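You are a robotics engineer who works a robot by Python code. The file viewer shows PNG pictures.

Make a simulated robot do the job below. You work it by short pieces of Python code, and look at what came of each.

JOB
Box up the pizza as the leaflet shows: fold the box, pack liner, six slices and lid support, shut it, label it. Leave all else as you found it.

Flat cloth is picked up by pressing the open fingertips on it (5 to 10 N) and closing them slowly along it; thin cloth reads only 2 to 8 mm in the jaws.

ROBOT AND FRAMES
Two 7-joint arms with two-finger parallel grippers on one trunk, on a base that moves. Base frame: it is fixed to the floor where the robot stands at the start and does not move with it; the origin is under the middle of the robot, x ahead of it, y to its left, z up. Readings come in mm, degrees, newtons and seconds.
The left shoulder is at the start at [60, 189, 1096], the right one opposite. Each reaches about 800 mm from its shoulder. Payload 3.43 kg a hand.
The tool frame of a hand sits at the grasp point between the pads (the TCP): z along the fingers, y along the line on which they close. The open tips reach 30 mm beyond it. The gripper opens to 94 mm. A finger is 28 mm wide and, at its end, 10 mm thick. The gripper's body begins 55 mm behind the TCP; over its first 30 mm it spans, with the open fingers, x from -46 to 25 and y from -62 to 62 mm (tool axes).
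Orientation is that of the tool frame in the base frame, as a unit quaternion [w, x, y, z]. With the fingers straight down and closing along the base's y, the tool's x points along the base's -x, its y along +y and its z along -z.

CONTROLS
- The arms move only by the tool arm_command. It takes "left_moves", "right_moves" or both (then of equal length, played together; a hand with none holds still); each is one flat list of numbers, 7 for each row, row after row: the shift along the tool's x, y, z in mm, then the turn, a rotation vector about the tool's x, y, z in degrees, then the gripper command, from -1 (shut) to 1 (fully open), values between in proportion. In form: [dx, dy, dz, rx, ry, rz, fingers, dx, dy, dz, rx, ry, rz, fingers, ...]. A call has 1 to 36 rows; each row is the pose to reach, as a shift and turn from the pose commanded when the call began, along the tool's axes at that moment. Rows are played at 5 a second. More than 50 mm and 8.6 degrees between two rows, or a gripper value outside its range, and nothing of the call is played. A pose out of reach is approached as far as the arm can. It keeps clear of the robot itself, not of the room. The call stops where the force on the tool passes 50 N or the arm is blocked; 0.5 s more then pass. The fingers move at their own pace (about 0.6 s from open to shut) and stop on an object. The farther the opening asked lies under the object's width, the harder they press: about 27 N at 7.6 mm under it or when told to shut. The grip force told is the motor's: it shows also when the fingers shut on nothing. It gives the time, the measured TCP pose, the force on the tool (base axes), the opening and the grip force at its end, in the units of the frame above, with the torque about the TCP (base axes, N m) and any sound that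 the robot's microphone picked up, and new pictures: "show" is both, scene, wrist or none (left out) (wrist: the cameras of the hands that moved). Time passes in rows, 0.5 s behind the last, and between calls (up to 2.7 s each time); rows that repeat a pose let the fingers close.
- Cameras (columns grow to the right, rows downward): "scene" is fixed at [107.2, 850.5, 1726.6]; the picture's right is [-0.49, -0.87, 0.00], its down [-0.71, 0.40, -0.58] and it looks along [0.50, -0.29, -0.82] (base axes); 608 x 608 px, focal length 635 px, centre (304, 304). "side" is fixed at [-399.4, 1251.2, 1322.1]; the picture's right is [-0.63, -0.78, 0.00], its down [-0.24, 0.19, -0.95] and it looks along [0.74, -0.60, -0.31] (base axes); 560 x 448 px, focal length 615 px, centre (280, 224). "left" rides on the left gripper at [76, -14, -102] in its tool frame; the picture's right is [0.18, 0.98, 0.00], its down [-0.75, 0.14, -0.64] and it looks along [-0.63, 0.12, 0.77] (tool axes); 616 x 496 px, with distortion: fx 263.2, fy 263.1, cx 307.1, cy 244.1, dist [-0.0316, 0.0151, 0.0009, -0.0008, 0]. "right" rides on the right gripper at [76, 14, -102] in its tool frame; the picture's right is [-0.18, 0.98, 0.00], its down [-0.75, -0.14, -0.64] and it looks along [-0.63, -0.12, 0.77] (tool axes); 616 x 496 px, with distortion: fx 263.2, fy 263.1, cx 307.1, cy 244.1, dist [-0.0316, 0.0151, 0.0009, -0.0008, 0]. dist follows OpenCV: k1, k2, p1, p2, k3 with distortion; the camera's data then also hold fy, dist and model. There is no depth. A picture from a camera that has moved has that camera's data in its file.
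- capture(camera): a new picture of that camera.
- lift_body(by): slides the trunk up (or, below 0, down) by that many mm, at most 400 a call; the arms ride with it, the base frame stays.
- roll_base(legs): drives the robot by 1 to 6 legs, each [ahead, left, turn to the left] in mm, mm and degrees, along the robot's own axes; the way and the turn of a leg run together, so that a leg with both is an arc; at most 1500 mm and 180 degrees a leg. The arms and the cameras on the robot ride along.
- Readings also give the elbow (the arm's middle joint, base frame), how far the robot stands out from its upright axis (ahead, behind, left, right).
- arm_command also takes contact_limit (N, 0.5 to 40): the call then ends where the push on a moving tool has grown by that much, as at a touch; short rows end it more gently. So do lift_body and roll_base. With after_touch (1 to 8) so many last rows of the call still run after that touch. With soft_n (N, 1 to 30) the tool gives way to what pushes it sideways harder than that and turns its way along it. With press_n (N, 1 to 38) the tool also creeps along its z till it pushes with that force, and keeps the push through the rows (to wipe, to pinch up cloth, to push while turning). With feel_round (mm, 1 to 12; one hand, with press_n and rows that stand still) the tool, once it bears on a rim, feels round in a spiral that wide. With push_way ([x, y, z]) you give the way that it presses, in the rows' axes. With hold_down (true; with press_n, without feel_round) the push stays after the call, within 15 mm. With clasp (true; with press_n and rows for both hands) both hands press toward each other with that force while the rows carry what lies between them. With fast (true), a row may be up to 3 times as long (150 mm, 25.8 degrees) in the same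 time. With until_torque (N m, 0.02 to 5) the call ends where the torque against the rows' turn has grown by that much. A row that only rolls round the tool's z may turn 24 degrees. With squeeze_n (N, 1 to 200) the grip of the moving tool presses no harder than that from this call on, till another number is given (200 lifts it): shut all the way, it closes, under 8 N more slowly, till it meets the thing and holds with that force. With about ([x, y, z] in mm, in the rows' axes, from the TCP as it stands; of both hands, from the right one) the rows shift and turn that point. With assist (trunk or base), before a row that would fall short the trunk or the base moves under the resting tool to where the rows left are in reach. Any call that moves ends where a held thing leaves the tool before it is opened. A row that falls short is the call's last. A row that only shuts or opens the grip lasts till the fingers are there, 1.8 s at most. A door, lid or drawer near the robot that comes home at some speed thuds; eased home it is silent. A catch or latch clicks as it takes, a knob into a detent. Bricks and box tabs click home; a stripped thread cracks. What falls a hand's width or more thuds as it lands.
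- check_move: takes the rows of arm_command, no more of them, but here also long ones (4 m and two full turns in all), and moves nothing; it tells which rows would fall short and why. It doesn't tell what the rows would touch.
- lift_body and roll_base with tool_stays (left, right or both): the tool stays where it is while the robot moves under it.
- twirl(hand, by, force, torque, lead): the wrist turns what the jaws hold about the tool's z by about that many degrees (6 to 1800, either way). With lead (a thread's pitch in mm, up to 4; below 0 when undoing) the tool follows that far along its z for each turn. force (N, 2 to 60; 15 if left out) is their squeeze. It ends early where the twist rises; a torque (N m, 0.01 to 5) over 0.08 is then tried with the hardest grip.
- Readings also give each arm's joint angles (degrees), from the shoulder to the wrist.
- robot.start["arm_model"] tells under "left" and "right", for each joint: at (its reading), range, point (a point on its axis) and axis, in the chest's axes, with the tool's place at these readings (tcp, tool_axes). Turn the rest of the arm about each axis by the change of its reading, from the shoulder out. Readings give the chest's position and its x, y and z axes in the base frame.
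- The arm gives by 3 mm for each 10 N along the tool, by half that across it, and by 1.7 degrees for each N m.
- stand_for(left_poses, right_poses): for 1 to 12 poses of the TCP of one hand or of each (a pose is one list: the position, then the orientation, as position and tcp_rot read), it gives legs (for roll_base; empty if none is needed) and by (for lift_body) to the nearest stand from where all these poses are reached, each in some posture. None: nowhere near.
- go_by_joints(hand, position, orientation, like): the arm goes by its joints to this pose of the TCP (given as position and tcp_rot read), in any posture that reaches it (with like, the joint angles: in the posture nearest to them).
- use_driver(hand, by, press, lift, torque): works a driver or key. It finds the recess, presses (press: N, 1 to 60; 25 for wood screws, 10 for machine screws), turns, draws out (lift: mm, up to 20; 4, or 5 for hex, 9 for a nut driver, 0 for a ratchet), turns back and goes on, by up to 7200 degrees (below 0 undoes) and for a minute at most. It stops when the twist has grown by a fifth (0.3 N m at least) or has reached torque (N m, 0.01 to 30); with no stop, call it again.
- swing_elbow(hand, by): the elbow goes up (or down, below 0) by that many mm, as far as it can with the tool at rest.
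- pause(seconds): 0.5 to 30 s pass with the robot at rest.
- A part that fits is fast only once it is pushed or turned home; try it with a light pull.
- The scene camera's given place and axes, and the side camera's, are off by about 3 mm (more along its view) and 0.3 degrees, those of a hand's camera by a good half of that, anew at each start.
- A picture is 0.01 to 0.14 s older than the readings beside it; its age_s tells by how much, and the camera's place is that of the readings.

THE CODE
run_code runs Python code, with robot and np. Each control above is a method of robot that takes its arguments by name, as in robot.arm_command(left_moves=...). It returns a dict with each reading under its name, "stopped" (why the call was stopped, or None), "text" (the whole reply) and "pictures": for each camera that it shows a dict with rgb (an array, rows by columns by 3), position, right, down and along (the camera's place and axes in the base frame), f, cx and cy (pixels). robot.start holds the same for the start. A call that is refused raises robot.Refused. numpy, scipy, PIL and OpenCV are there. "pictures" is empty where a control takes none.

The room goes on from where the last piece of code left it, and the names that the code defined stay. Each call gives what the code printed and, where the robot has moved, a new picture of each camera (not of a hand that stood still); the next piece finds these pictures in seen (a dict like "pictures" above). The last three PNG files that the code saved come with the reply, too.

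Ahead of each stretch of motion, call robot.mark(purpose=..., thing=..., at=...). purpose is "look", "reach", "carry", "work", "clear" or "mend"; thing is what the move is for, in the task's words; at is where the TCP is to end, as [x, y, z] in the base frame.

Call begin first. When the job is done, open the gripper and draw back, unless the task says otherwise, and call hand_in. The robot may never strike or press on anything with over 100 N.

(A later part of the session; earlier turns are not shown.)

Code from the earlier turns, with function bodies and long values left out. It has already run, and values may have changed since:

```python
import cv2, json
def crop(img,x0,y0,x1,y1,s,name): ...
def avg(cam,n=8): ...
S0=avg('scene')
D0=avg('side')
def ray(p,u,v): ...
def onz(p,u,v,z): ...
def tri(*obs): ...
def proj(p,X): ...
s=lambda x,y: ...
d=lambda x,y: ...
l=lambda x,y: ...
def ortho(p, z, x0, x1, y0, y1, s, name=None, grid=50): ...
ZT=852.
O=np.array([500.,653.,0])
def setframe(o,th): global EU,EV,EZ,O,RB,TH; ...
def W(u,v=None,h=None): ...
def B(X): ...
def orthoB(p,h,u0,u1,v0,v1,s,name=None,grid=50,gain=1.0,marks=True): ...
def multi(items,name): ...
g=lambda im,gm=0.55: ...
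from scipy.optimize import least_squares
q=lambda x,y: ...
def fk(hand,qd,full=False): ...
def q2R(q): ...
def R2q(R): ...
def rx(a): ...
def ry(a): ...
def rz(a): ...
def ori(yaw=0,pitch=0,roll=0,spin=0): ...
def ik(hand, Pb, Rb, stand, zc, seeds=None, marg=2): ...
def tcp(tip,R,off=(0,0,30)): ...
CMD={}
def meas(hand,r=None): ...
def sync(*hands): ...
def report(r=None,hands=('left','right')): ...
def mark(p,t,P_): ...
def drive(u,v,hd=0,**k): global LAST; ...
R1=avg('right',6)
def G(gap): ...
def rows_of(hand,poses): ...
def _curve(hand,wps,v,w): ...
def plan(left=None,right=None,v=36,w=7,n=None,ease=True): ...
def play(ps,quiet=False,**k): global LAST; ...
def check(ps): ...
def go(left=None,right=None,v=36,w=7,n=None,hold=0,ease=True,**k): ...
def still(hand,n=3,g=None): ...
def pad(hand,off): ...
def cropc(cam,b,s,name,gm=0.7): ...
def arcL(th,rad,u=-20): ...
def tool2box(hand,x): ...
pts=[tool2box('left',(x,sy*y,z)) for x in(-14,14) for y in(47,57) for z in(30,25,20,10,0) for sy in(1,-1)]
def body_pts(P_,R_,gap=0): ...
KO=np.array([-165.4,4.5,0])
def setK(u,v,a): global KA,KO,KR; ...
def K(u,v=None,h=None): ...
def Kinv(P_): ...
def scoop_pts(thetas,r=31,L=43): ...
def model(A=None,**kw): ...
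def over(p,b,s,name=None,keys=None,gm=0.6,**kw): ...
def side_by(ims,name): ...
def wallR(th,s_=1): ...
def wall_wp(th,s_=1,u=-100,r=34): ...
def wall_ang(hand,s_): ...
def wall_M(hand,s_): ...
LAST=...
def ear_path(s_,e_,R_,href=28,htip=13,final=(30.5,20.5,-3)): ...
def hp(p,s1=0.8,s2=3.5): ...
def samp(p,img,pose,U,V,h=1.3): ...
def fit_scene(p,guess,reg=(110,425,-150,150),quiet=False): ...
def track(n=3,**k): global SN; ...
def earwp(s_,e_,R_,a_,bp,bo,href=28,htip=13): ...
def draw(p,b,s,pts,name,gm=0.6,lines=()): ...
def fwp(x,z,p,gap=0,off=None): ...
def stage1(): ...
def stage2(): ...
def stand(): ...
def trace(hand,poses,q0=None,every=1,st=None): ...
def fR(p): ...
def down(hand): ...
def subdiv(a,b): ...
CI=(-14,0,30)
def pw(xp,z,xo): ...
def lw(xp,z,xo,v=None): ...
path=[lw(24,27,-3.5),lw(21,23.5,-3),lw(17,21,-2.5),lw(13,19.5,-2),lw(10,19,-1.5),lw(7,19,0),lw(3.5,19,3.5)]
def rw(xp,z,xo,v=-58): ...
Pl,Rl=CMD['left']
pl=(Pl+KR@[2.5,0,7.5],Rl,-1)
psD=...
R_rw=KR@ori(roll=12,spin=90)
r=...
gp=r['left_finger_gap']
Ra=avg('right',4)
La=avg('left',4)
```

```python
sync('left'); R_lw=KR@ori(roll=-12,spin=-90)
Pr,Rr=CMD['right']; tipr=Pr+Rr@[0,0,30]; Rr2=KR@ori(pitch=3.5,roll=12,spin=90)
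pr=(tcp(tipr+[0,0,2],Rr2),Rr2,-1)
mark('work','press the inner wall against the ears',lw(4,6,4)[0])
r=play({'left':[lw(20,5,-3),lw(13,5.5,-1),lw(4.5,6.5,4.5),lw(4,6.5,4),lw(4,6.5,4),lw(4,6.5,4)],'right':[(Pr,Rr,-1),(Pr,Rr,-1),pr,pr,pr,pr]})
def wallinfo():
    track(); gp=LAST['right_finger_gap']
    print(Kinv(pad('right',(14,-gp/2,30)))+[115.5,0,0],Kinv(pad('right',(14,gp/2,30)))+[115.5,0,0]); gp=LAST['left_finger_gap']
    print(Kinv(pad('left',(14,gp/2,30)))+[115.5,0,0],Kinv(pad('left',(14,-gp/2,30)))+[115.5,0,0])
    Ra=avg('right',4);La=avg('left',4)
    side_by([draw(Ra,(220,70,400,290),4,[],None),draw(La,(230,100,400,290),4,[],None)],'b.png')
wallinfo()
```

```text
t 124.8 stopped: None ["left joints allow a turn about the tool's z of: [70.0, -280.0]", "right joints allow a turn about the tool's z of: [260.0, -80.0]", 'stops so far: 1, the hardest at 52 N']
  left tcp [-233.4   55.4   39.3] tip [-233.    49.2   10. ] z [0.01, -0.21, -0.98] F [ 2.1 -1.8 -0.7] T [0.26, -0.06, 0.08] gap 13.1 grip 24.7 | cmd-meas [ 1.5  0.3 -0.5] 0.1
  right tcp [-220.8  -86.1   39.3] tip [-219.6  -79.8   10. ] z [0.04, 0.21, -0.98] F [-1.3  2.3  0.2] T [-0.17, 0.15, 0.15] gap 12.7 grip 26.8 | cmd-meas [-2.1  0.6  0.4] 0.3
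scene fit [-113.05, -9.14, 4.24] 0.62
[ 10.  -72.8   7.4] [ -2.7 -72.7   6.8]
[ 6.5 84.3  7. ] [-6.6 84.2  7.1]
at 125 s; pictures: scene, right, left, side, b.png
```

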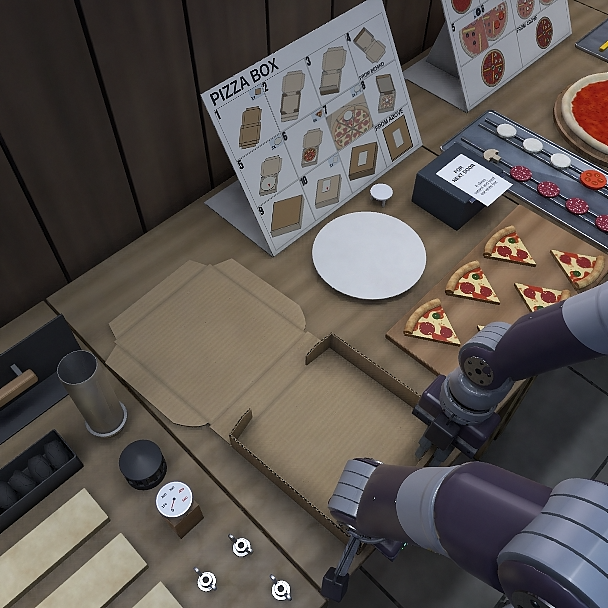

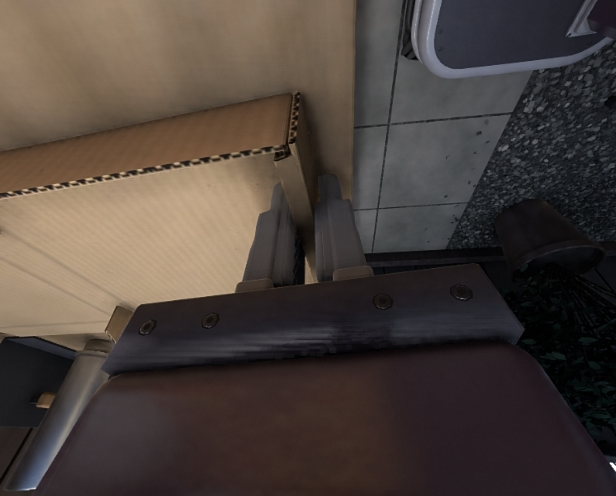

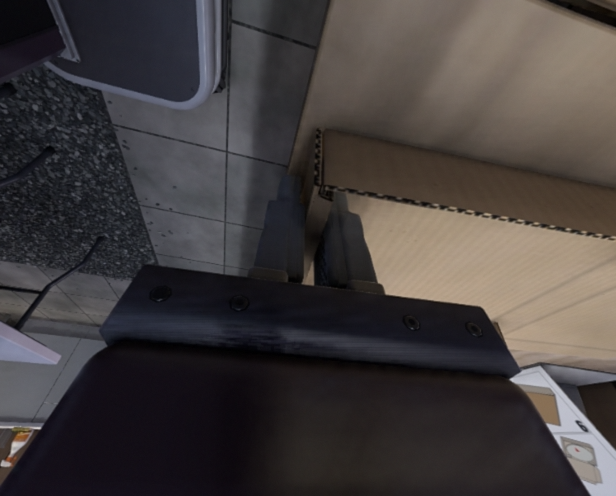

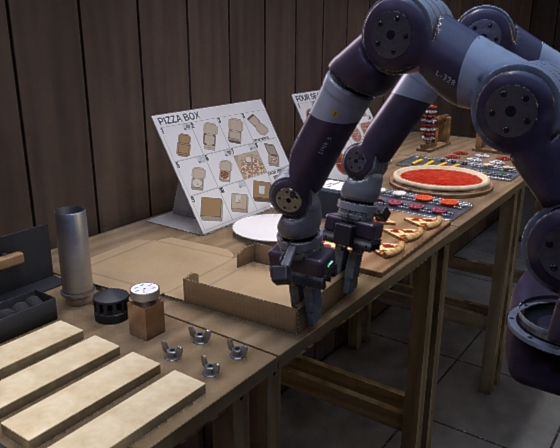

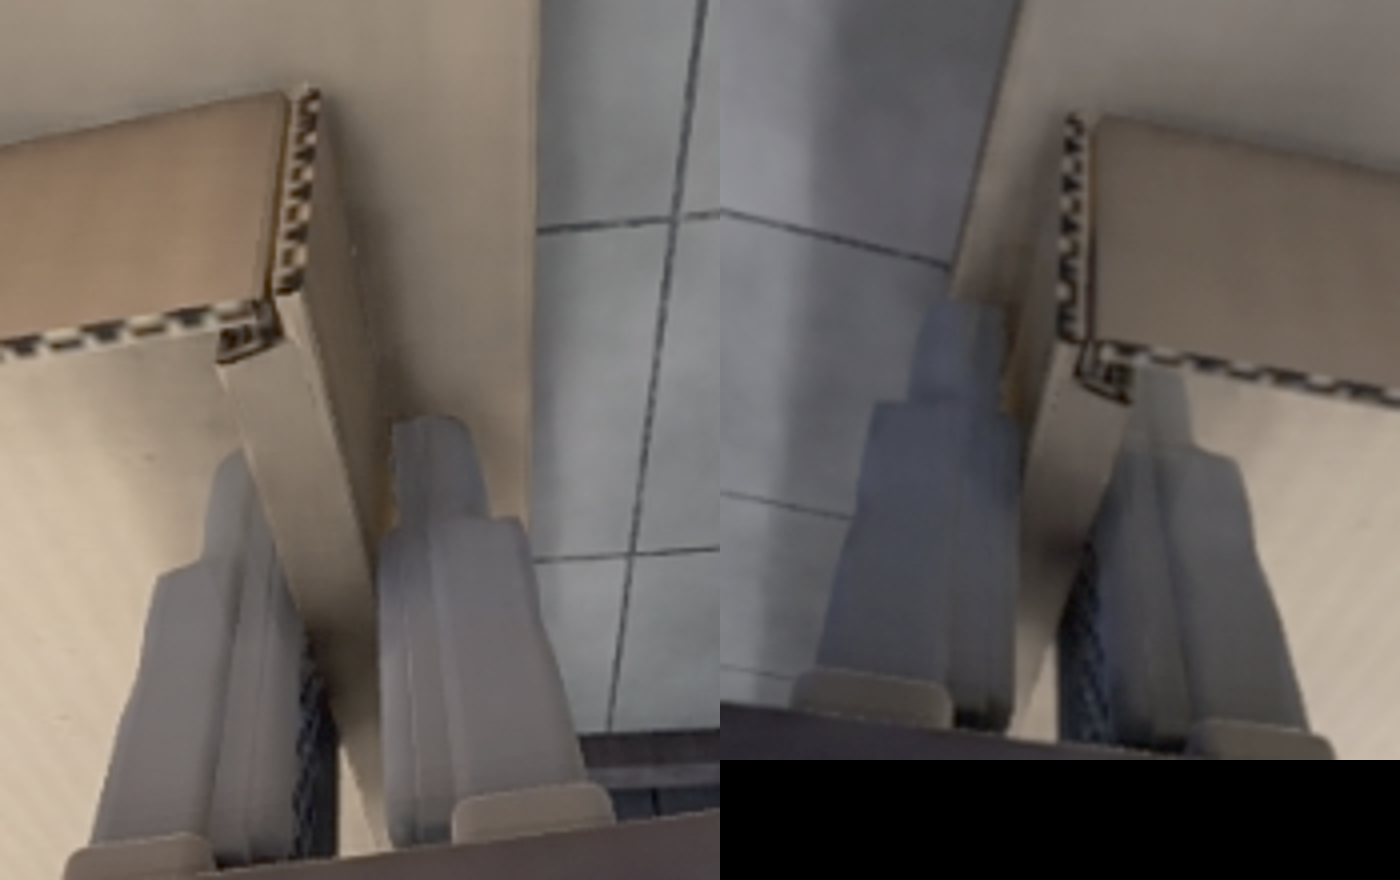

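```python
LAST=robot.pause(seconds=2); report()
Ra=avg('right',8);La=avg('left',8)
def xsec(p,v_,name=None,x0=-20,x1=25,z0=-5,z1=58,s=14):
    xs=x0+(np.arange(int((x1-x0)*s))+.5)/s; zs=z1-(np.arange(int((z1-z0)*s))+.5)/s
    Z,X=np.meshgrid(zs,xs,indexing='ij'); Pk=np.stack([X-115.5,0*X+v_,Z],-1)@KR.T+KO
    Xw=O+Pk[...,0:1]*EU+Pk[...,1:2]*EV+EZ*(ZT+Pk[...,2:3]); uv=(proj(p,Xw)-.5).astype(np.float32)
    im=g(cv2.remap(p['rgb'],uv[...,0],uv[...,1],cv2.INTER_CUBIC),.6)
    for x in range(x0,x1,5):
        cv2.putText(im,str(x),(int((x-x0)*s)-6,12),0,.4,(0,255,255),1)
        for z in range(z0,z1,5): cv2.drawMarker(im,(int((x-x0)*s),int((z1-z)*s)),(0,255,255),cv2.MARKER_CROSS,4,1)
    for z in range(z0,z1,5): cv2.putText(im,str(z),(2,int((z1-z)*s)+4),0,.4,(0,255,255),1)
    return im
side_by([xsec(Ra,-109),xsec(La,109)],'a.png')
```

```text
t 126.8 stopped: None ['stops so far: 1, the hardest at 52 N']
  left tcp [-233.9   55.4   39.5] tip [-233.5   49.2   10.2] z [0.01, -0.21, -0.98] F [ 2.  -2.8 -0.3] T [0.1, -0.02, 0.03] gap 13.1 grip 24.3 | cmd-meas [ 1.9  0.3 -0.7] 0.3
  right tcp [-221.   -86.    39.4] tip [-219.8  -79.7   10.1] z [0.04, 0.21, -0.98] F [-1.4  1.8  0.2] T [-0.07, 0.1, 0.16] gap 12.7 grip 27.2 | cmd-meas [-1.9  0.6  0.3] 0.3
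at 127 s; pictures: scene, side, a.png
```

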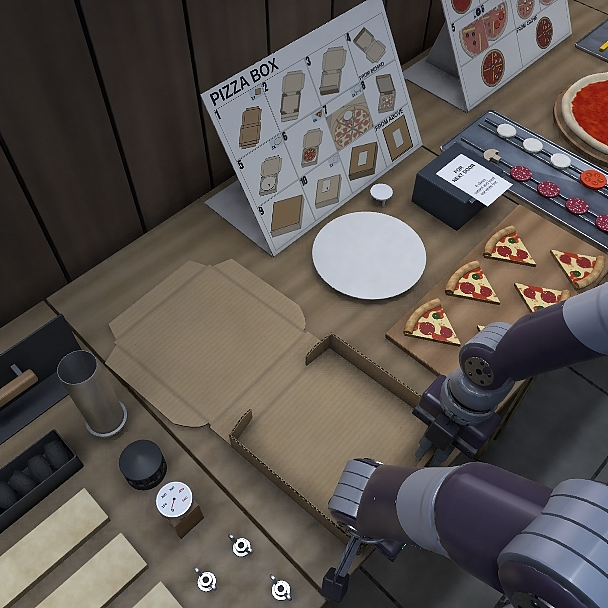

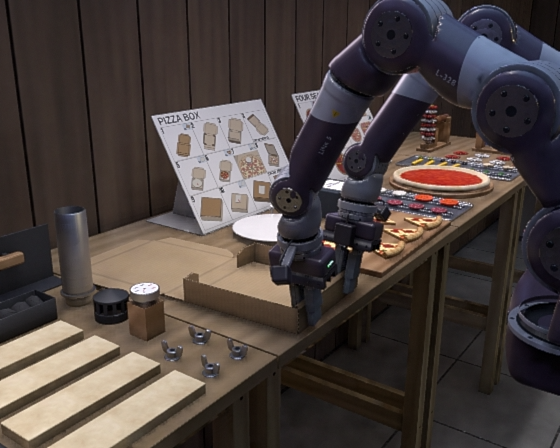

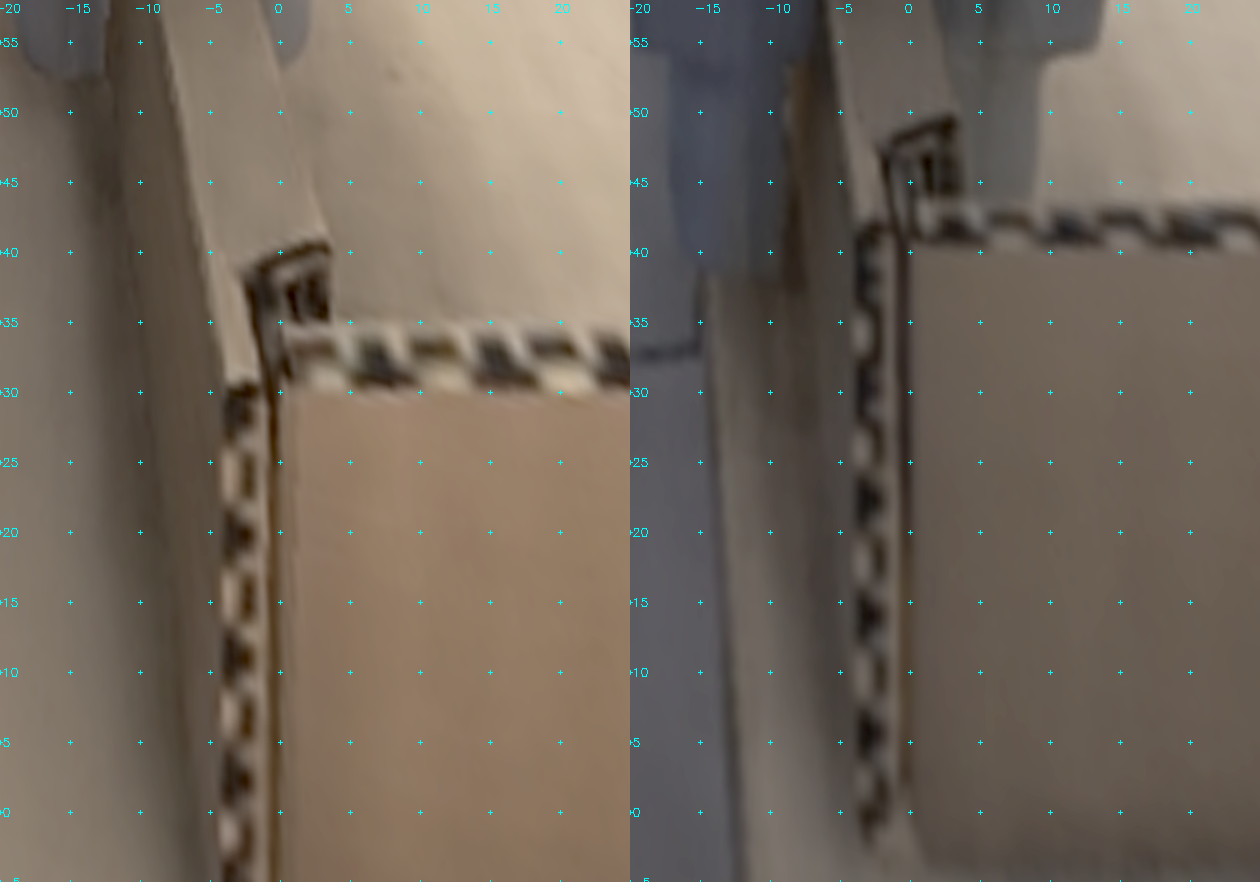

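```python
def tilt(hand,deg,dz=0,g_=-1,du=0):
    P_,R_=CMD[hand]; tip=P_+R_@[0,0,30]; R2=KR@ry(-deg)@KR.T@R_
    return (tcp(tip+[0,0,dz]+KR@[du,0,0],R2),R2,g_)
mark('work','press the inner wall against the ears',CMD['left'][0])
r=play({'left':[tilt('left',a,.1*a,du=-.25*a) for a in (2,4,6,6)],'right':[tilt('right',a,.1*a,du=0) for a in (1,2,3.5,3.5)]})
wallinfo()
```

```text
t 127.8 stopped: None ["left joints allow a turn about the tool's z of: [60.0, -290.0]", "right joints allow a turn about the tool's z of: [270.0, -70.0]", 'stops so far: 1, the hardest at 52 N']
  left tcp [-238.3   54.7   39.7] tip [-235.    48.7   10.5] z [0.11, -0.2, -0.97] F [ 3.2 -1.3 -0.6] T [0.07, 0.14, 0.2] gap 13.1 grip 25.2 | cmd-meas [ 1.8  0.7 -0.5] 0.7
  right tcp [-224.3  -86.5   40.4] tip [-221.3  -80.1   11.3] z [0.1, 0.22, -0.97] F [-3.7  1.  -0.6] T [-0.04, 0.04, 0.29] gap 12.7 grip 27.4 | cmd-meas [-0.4  1.  -0.5] 0.5
scene fit [-103.83, -11.97, 4.81] 0.41
[ -1.1 -68.2   9.1] [-13.7 -68.1   7.6]
[-3.4 88.7  8.2] [-16.4  88.7   7. ]
at 128 s; pictures: scene, right, left, side, b.png
```

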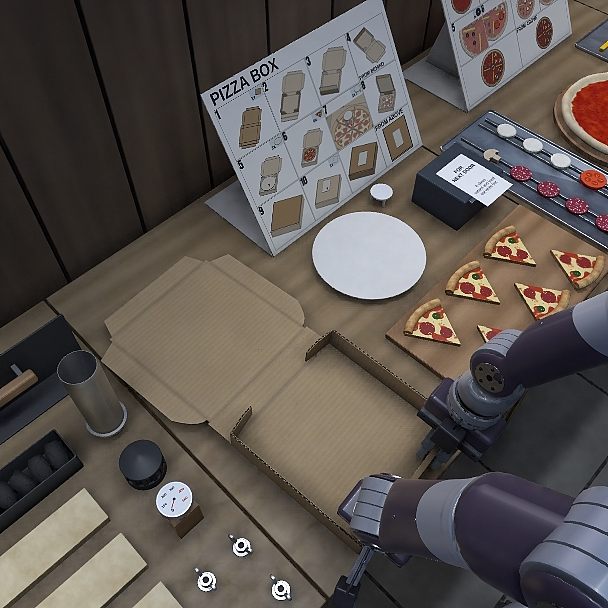

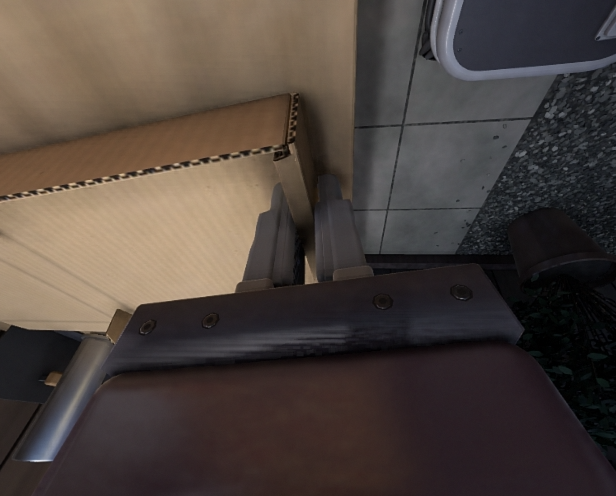

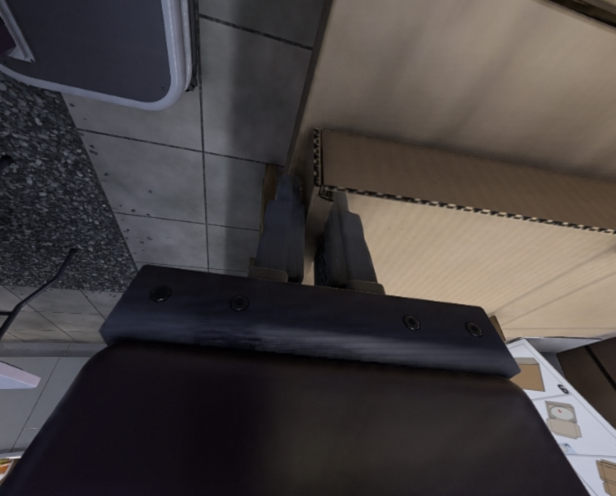

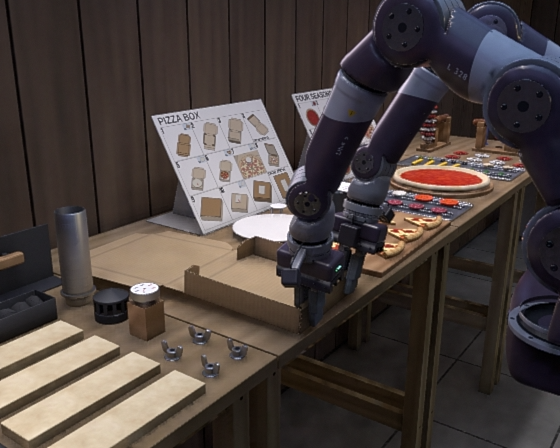

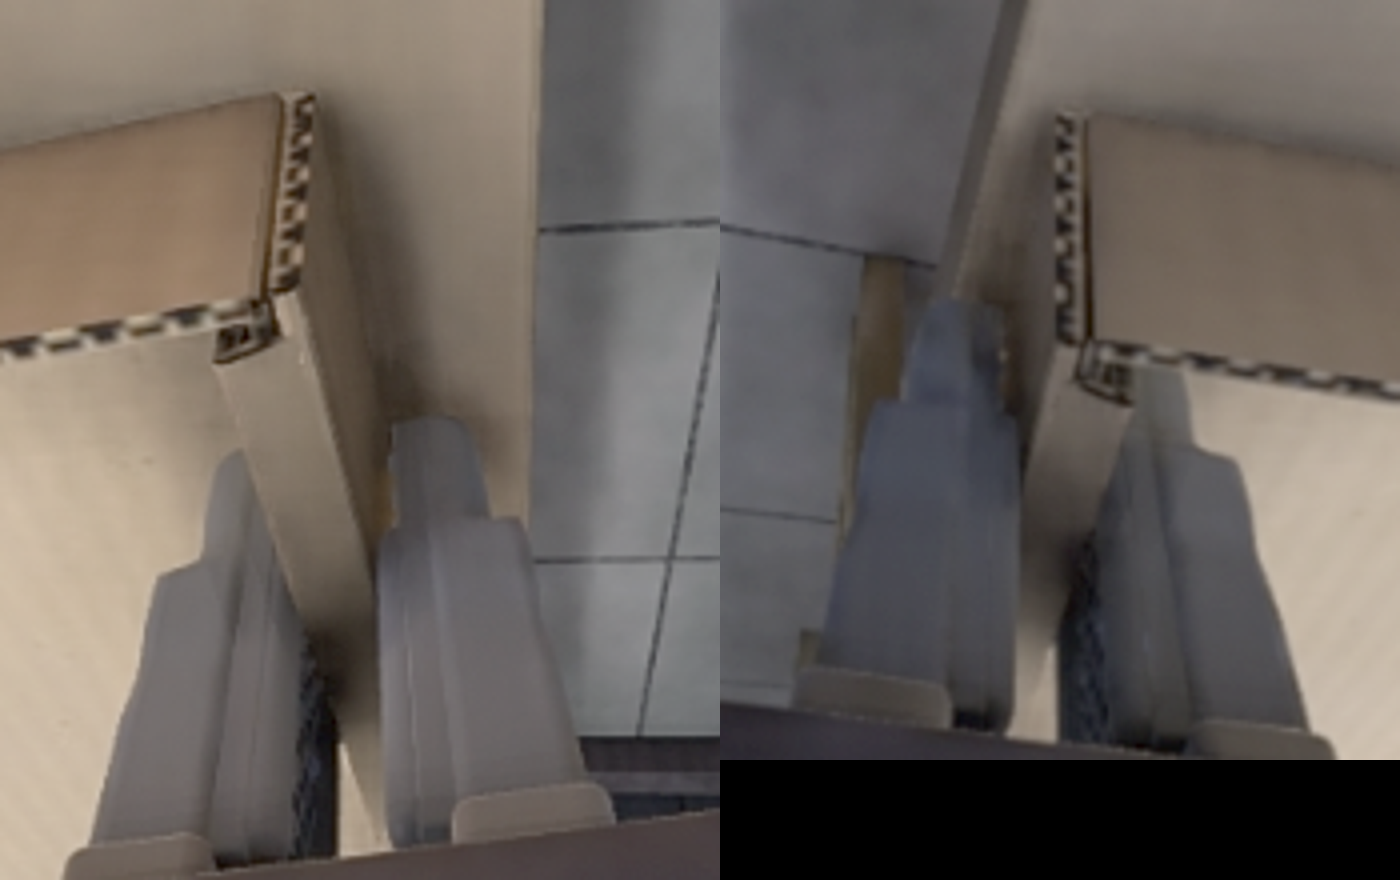

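```python
setK(-115.0,-12.4,4.34)
mark('work','press the front wall down into its slots',CMD['left'][0]-[0,0,5])
r=play({'left':[tilt('left',a,z,du=u_) for a,z,u_ in ((-3,-.3,.7),(-6,-.8,1.5),(-7.5,-3,1.5),(-8.5,-6,1.5),(-8.5,-6,1.5))],
        'right':[tilt('right',a,z,du=u_) for a,z,u_ in ((-3,-.4,0),(-6,-1.2,0),(-7.5,-3.5,0),(-9,-6.5,0),(-9,-6.5,0))]})
wallinfo()
```

```text
t 129.1 stopped: None ["left joints allow a turn about the tool's z of: [70.0, -270.0]", "right joints allow a turn about the tool's z of: [260.0, -80.0]", 'stops so far: 1, the hardest at 52 N']
  left tcp [-231.9   55.8   36.6] tip [-232.6   49.2    7.3] z [-0.02, -0.22, -0.98] F [ 0.8 -3.5  2.8] T [-0.23, -0.13, -0.06] gap 13.2 grip 25.0 | cmd-meas [ 1.2  0.  -3.3] 0.5
  right tcp [-220.   -85.8   39. ] tip [-221.3  -79.7    9.6] z [-0.04, 0.2, -0.98] F [-5.   5.7 10.1] T [0.03, -0.09, 0.35] gap 12.7 grip 26.5 | cmd-meas [-0.1  0.5 -5.4] 0.6
scene fit [-113.18, -9.2, 4.47] 0.61
[  8.  -72.1   6.6] [ -4.6 -72.    7. ]
[ 7.3 84.7  4. ] [-5.9 84.8  4.6]
at 129 s; pictures: scene, right, left, side, b.png
```

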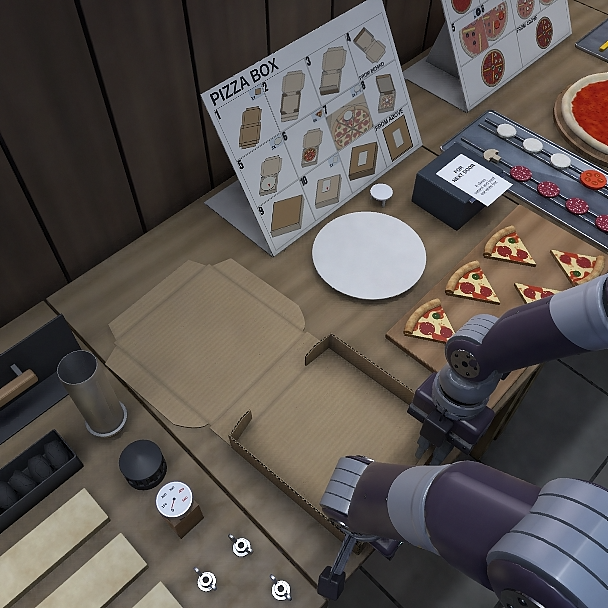

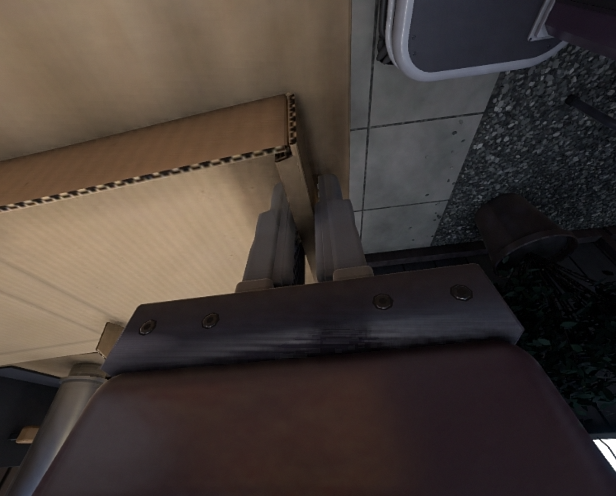

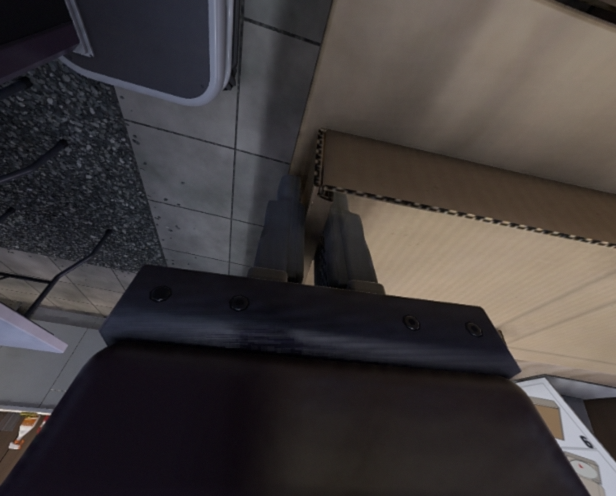

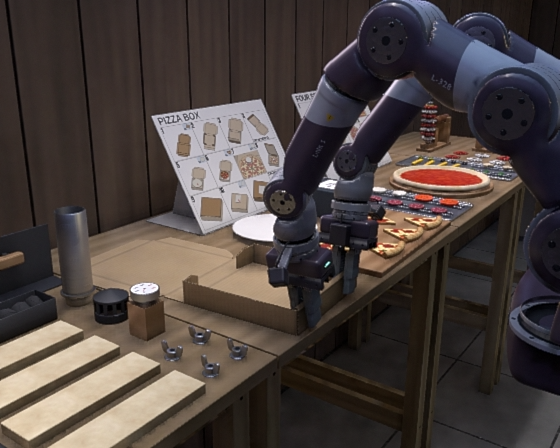

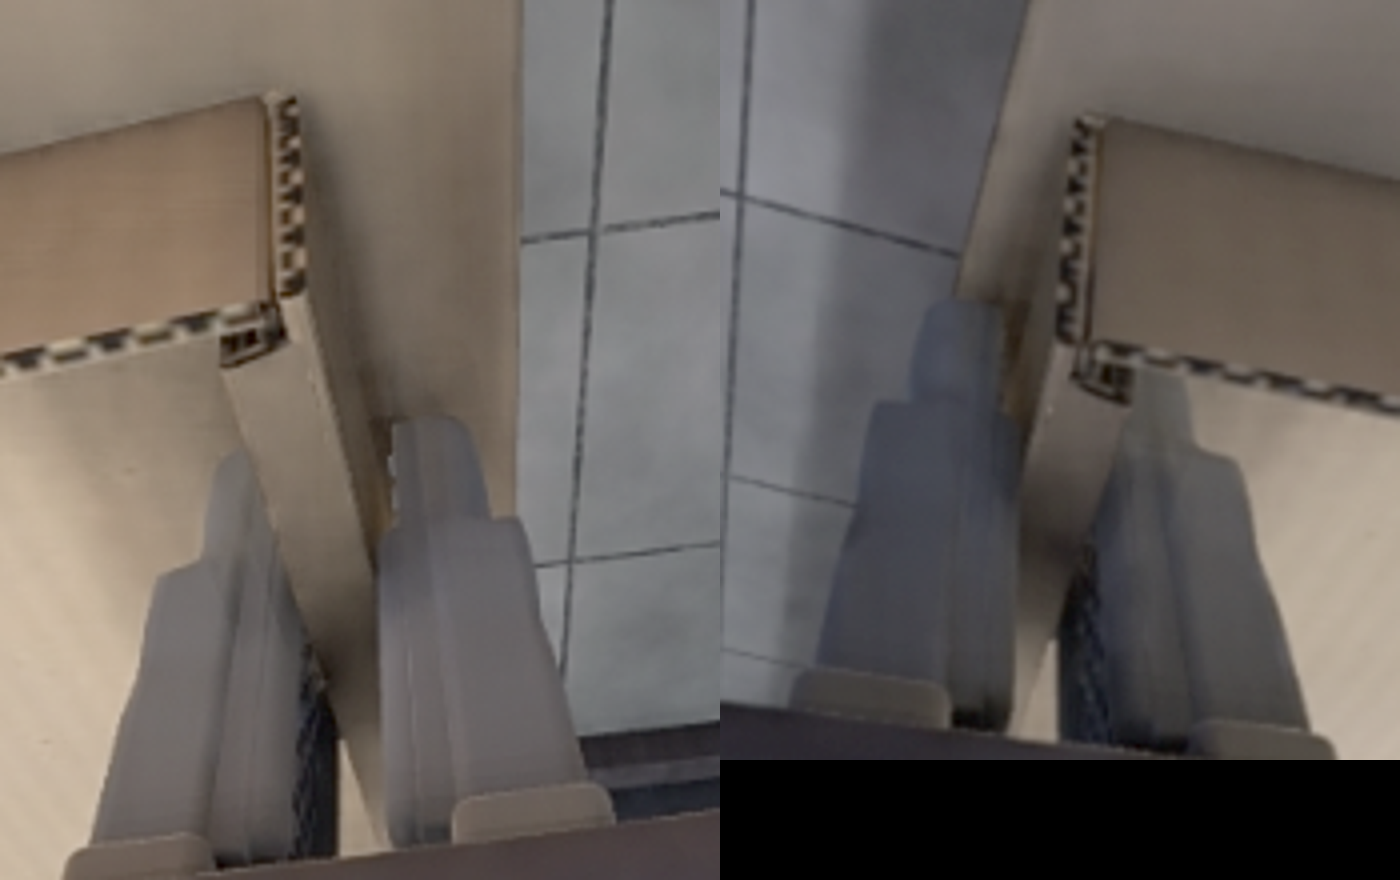

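```python
R_rw=KR@ori(roll=12,spin=90)
Pr,Rr=CMD['right']; Pr=meas('right')[0]
mark('look','tabs of the front wall',rw(45,60,45,-62)[0])
r=go(right=[(Pr,R_rw,G(26),1),(Pr+[0,0,14],R_rw,G(28),1),(Pr+[2,0,46],R_rw,G(24),1.7),rw(48,62,48,-62)+(2.3,)],ease=False)
track();Ra=avg('right',8)
side_by([draw(Ra,(290,60,470,290),4.2,[],None),over(Ra,(290,60,470,290),4.2,keys=['slotr','slotl'])],'a.png')
```

```text
t 130.8 stopped: None ["right joints allow a turn about the tool's z of: [260.0, -80.0]", 'stops so far: 1, the hardest at 52 N']
  left tcp [-231.6   56.2   36.5] tip [-232.3   49.9    7.2] z [-0.02, -0.21, -0.98] F [ 0.2 -1.   3. ] T [-0.03, -0.15, -0.09] gap 13.2 grip 25.1 | cmd-meas [ 0.8 -0.4 -3.2] 0.2
  right tcp [-175.7  -88.6   95.6] tip [-176.1  -82.5   66.2] z [-0.02, 0.21, -0.98] F [-0.8  0.4 -0.2] T [-0.01, 0.02, 0.02] gap 0.0 grip 21.1 | cmd-meas [ 1.2  2.4 -1.3] 0.2
scene fit [-112.49, -8.19, 4.65] 0.6
at 131 s; pictures: scene, right, side, a.png
```

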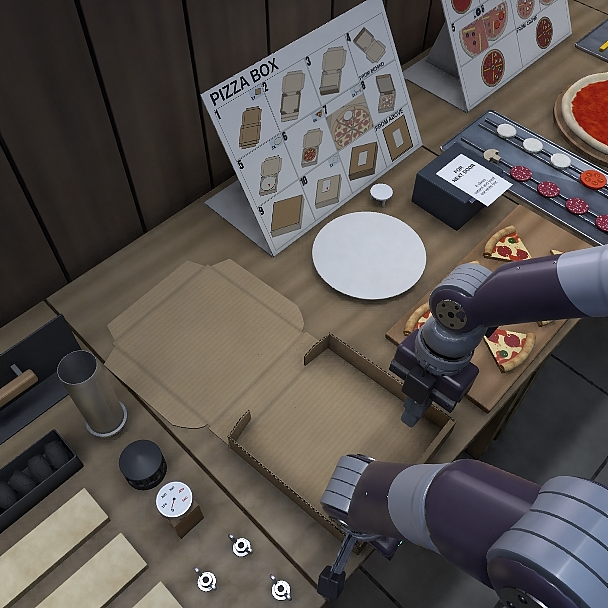

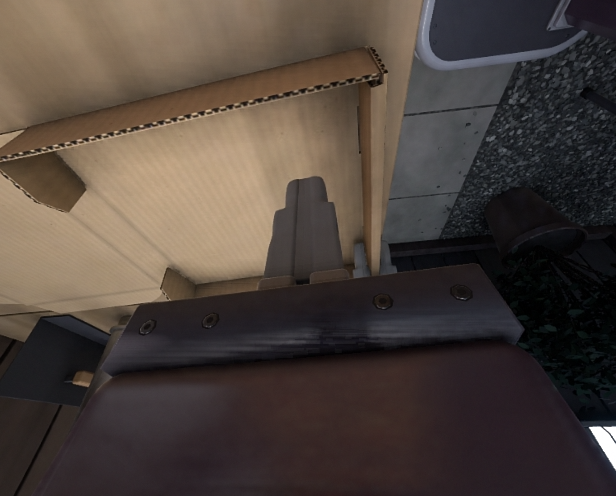

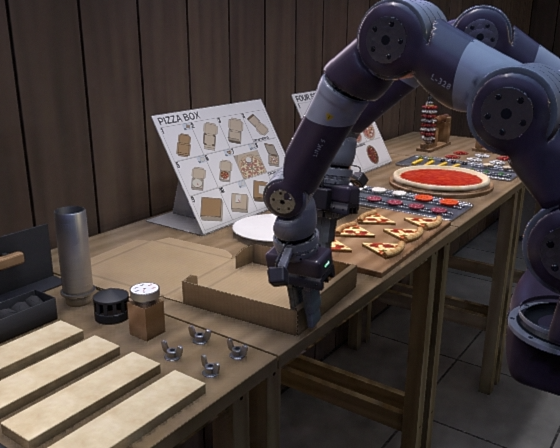

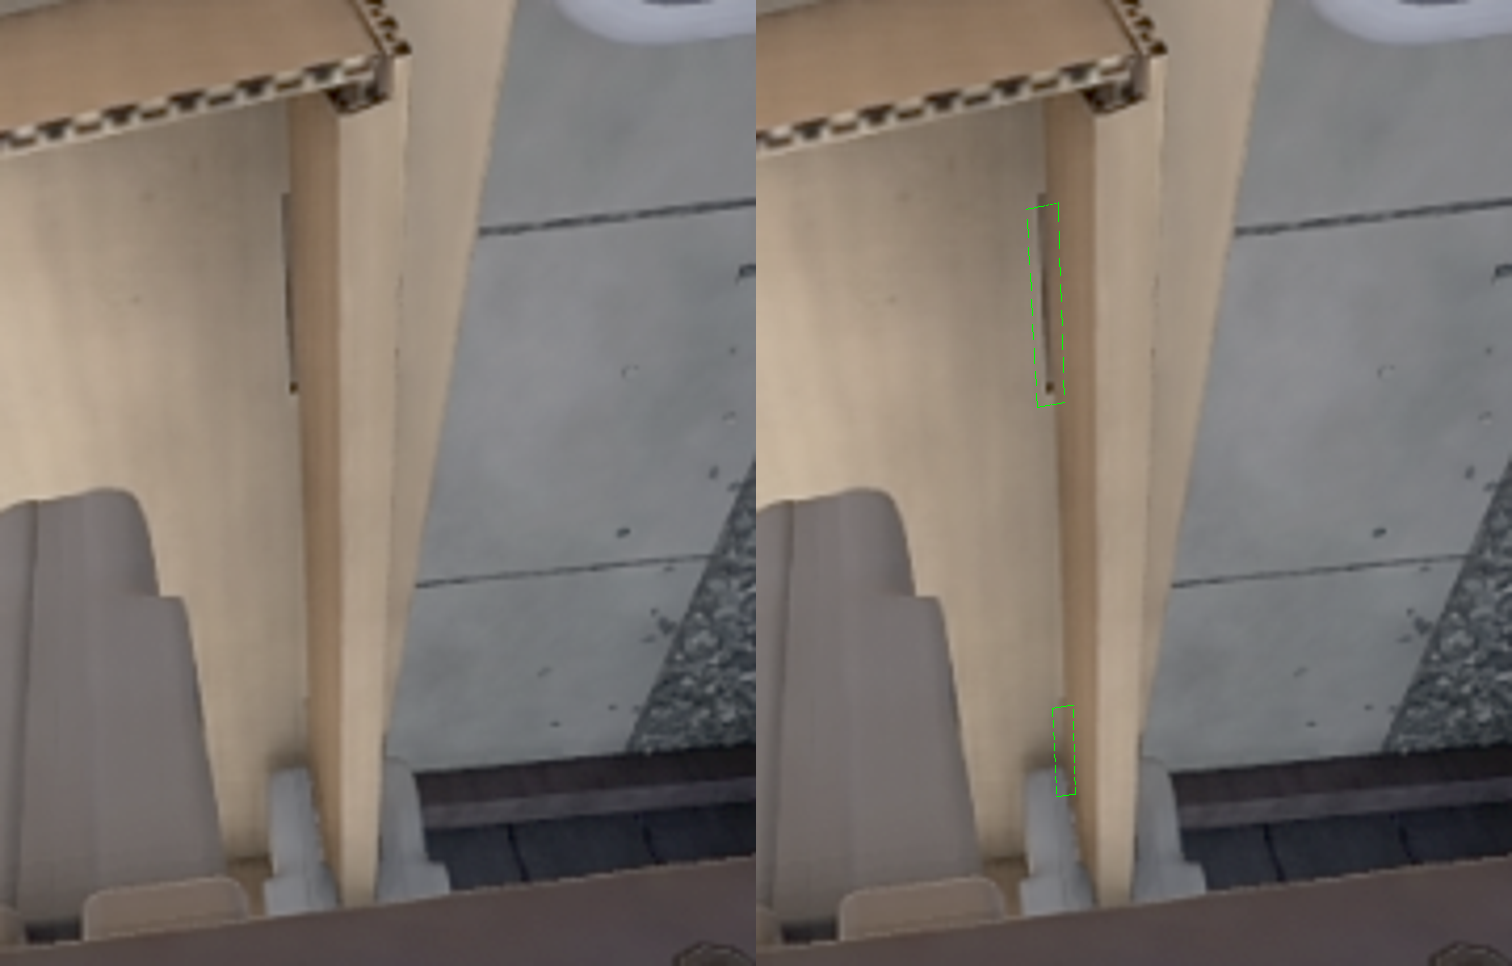

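```python
sync('right'); R0_=KR@ori(spin=90)
Pl,Rl=meas('left'); CMD['left']=(Pl-[0,0,1],CMD['left'][1]); pl=(CMD['left'][0],CMD['left'][1],G(11))
mark('work','press the top of the front wall down',tcp(K(-114,-45,44),R0_))
r=go(right=[(tcp(K(-112,-47,60),R0_),R0_,-1,2.7),(tcp(K(-114,-45,49),R0_),R0_,-1,1.3)],left=[pl+(2,),pl+(2,)],ease=False)
r=play(still('right',6),press_n=32); print(r['text'].split('\n')[-3:])
track();print(Kinv(pad('right',(0,0,30)))+[115.5,0,0])
Ra=avg('right',4);La=avg('left',4)
side_by([draw(Ra,(220,50,400,270),4,[],None),draw(La,(230,100,400,290),4,[],None)],'b.png')
```

```text
t 132.6 stopped: None ["left joints allow a turn about the tool's z of: [70.0, -270.0]", "right joints allow a turn about the tool's z of: [240.0, -100.0]", 'stops so far: 1, the hardest at 52 N']
  left tcp [-231.7   56.3   36.8] tip [-232.4   49.9    7.5] z [-0.02, -0.21, -0.98] F [-0.2 -0.5 -0.7] T [0.08, -0.06, 0.01] gap 13.5 grip 9.3 | cmd-meas [ 0.1 -0.  -1.3] 0.2
  right tcp [-219.7  -65.5   79.3] tip [-219.7  -65.6   49.3] z [-0.0, -0.0, -1.0] F [-0.7 -0.2 -0.6] T [0.01, 0.02, 0.01] gap 0.0 grip 21.5 | cmd-meas [-2.2 -0.3 -0.3] 0.3
t 133.9 stopped: None ["right joints allow a turn about the tool's z of: [240.0, -100.0]", 'heard: click, click', 'stops so far: 1, the hardest at 52 N']
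  left tcp [-231.9   56.3   36.3] tip [-232.6   50.1    7. ] z [-0.02, -0.21, -0.98] F [ 3.5  1.5 -1.8] T [0.03, 0.03, 0.05] gap 13.5 grip 10.2 | cmd-meas [ 0.4 -0.1 -0.8] 0.4
  right tcp [-217.5  -64.2   73.5] tip [-217.3  -64.2   43.5] z [0.01, 0.0, -1.0] F [-2.8 -2.6 31.7] T [-0.43, 0.09, 0.01] gap 0.0 grip 21.3 | cmd-meas [ 0.5  0.4 -9.5] 0.0
['chest axes: [[0.9633, 0.2684, 0.0004], [-0.2684, 0.9633, -0.0002], [-0.0004, 0.0001, 1.0]]', 'heard: click, click', 'stops so far: 1, the hardest at 52 N']
scene fit [-112.8, -7.44, 4.87] 0.61
[  6.3 -44.2  43.5]
at 134 s; pictures: scene, right, side, b.png
```

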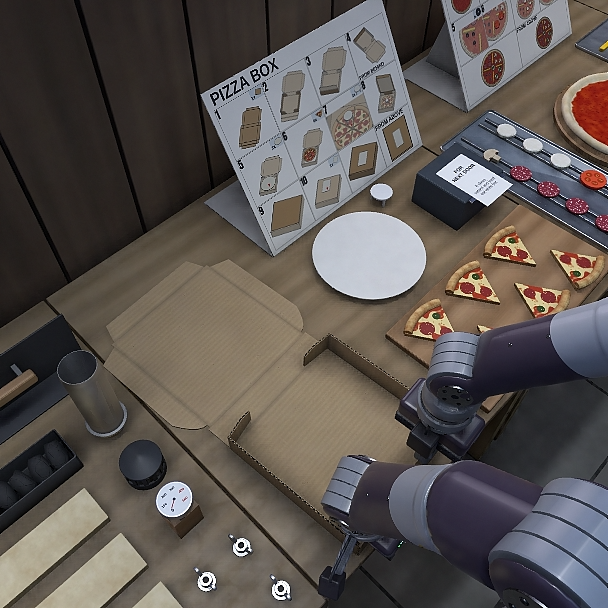

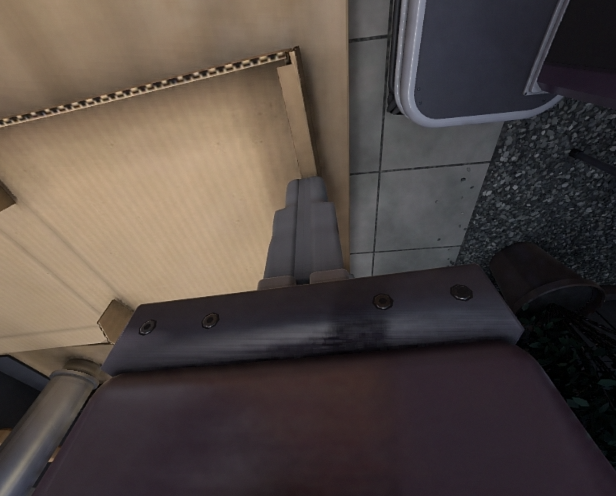

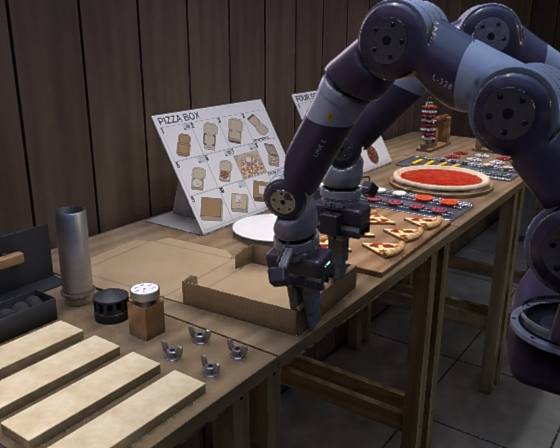

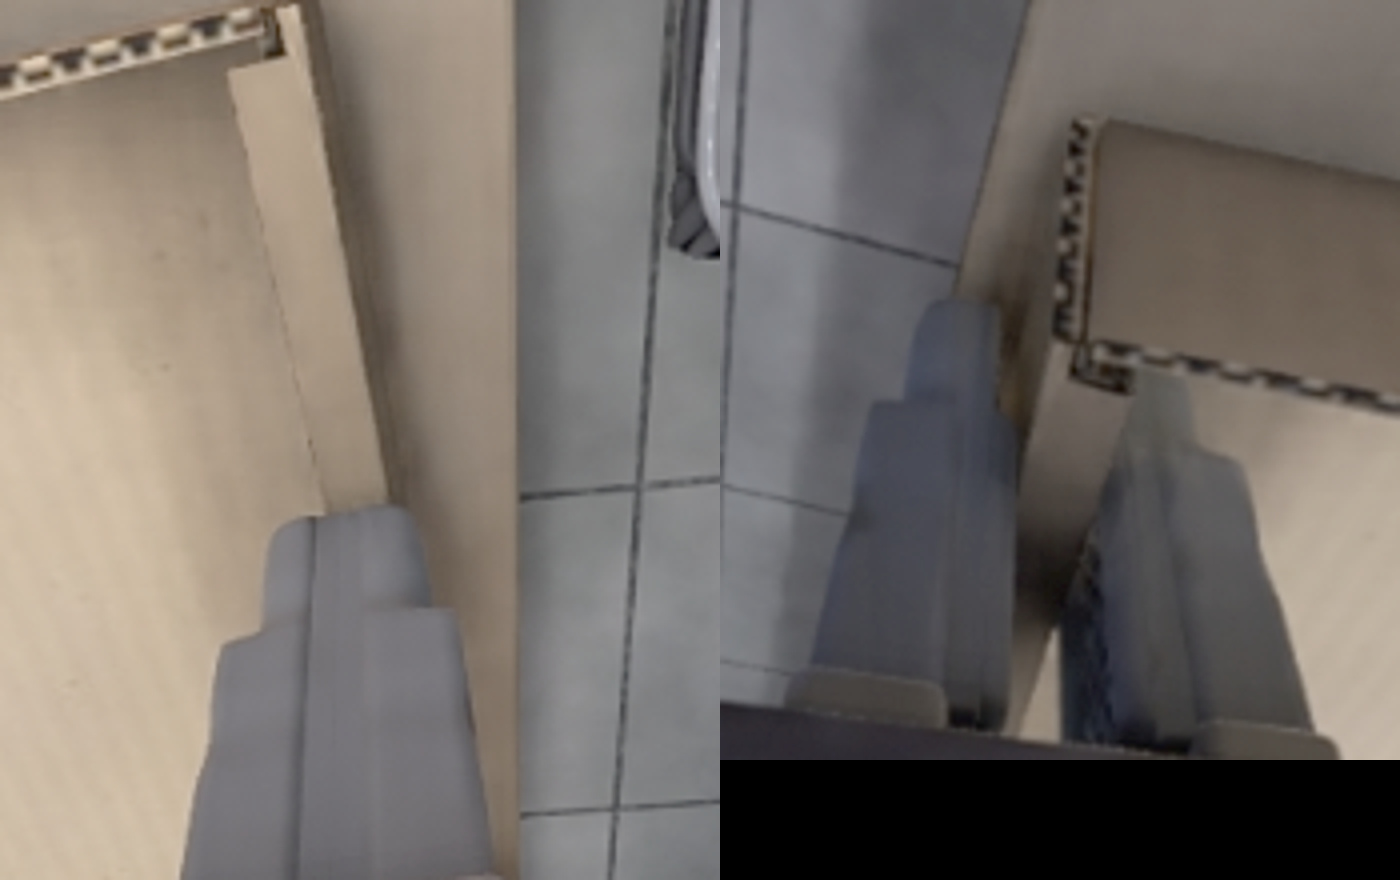

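```python
from scipy.ndimage import map_coordinates
def edge_pts(p,c,rmax,angs,thr=None,rmin=3):
    a=p['rgb'].astype(float).min(2); out=[]
    for t in angs:
        rr=np.arange(rmin,rmax,0.1); xs=c[0]+rr*np.cos(t); ys=c[1]+rr*np.sin(t)
        v_=map_coordinates(a,[ys-.5,xs-.5],order=1); th=thr or 0.68*np.median(v_[:20]); i=np.argmax(v_<th)
        if i>0: out.append((xs[i],ys[i]))
    return np.array(out)
def fit_disc(obs,x0):
    def f(x):
        res=[]
        for p,pts in obs:
            for u_,v_ in pts:
                o,d_=ray(p,u_,v_); X=B(o+d_*(ZT+x[2]-o[2])/d_[2]); w_=abs(d_[2])
                res.append((np.hypot(X[0]-x[0],X[1]-x[1])-x[3])*w_)
        return res
    r_=least_squares(f,x0,loss='soft_l1',f_scale=.5); return r_.x,np.median(np.abs(r_.fun))
an=np.linspace(0,2*np.pi,72,endpoint=False)
es=edge_pts(S0,(369.3,254.5),70,an); ed=edge_pts(D0,(275,227),55,an)
print('liner',*fit_disc([(S0,es),(D0,ed)],[83,-297,16,99]))
for h_ in (10,14,18,22):
    X=np.array([B(onz(S0,*q_,ZT+h_)) for q_ in es]); A_=np.c_[2*X[:,:2],np.ones(len(X))]; c=np.linalg.lstsq(A_,(X[:,:2]**2).sum(1),rcond=None)[0]; print(h_,c[:2],np.sqrt(c[2]+c[0]**2+c[1]**2))
es2=edge_pts(S0,(381.3,191.8),16,an,rmin=1); ed2=edge_pts(D0,(278.4,206),12,an,rmin=.2)
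print('support',*fit_disc([(S0,es2),(D0,ed2)],[160,-430,26,22]))
print('side cam bias: slots',[B(tri(*pts[k][:2])[0]) for k in ('slotR','slotL','backR root')] if isinstance(pts,dict) else '')
multi([(g(D0['rgb']),(225,195,325,250),9),(g(R1['rgb']),(120,230,280,310),4)],'a.png')
```

```text
liner [  87.2 -294.2   16.7  100.2] 0.3264621539554685
10 [  90.3 -298.9] 100.77516385302779
14 [  88.3 -296.2] 100.3089359379082
18 [  86.4 -293.4] 99.84270802278922
22 [  84.4 -290.7] 99.37648010767019
support [ 166.1 -417.4   25.2   21.6] 0.38114293126527266
side cam bias: slots
at 134 s; pictures: a.png
```

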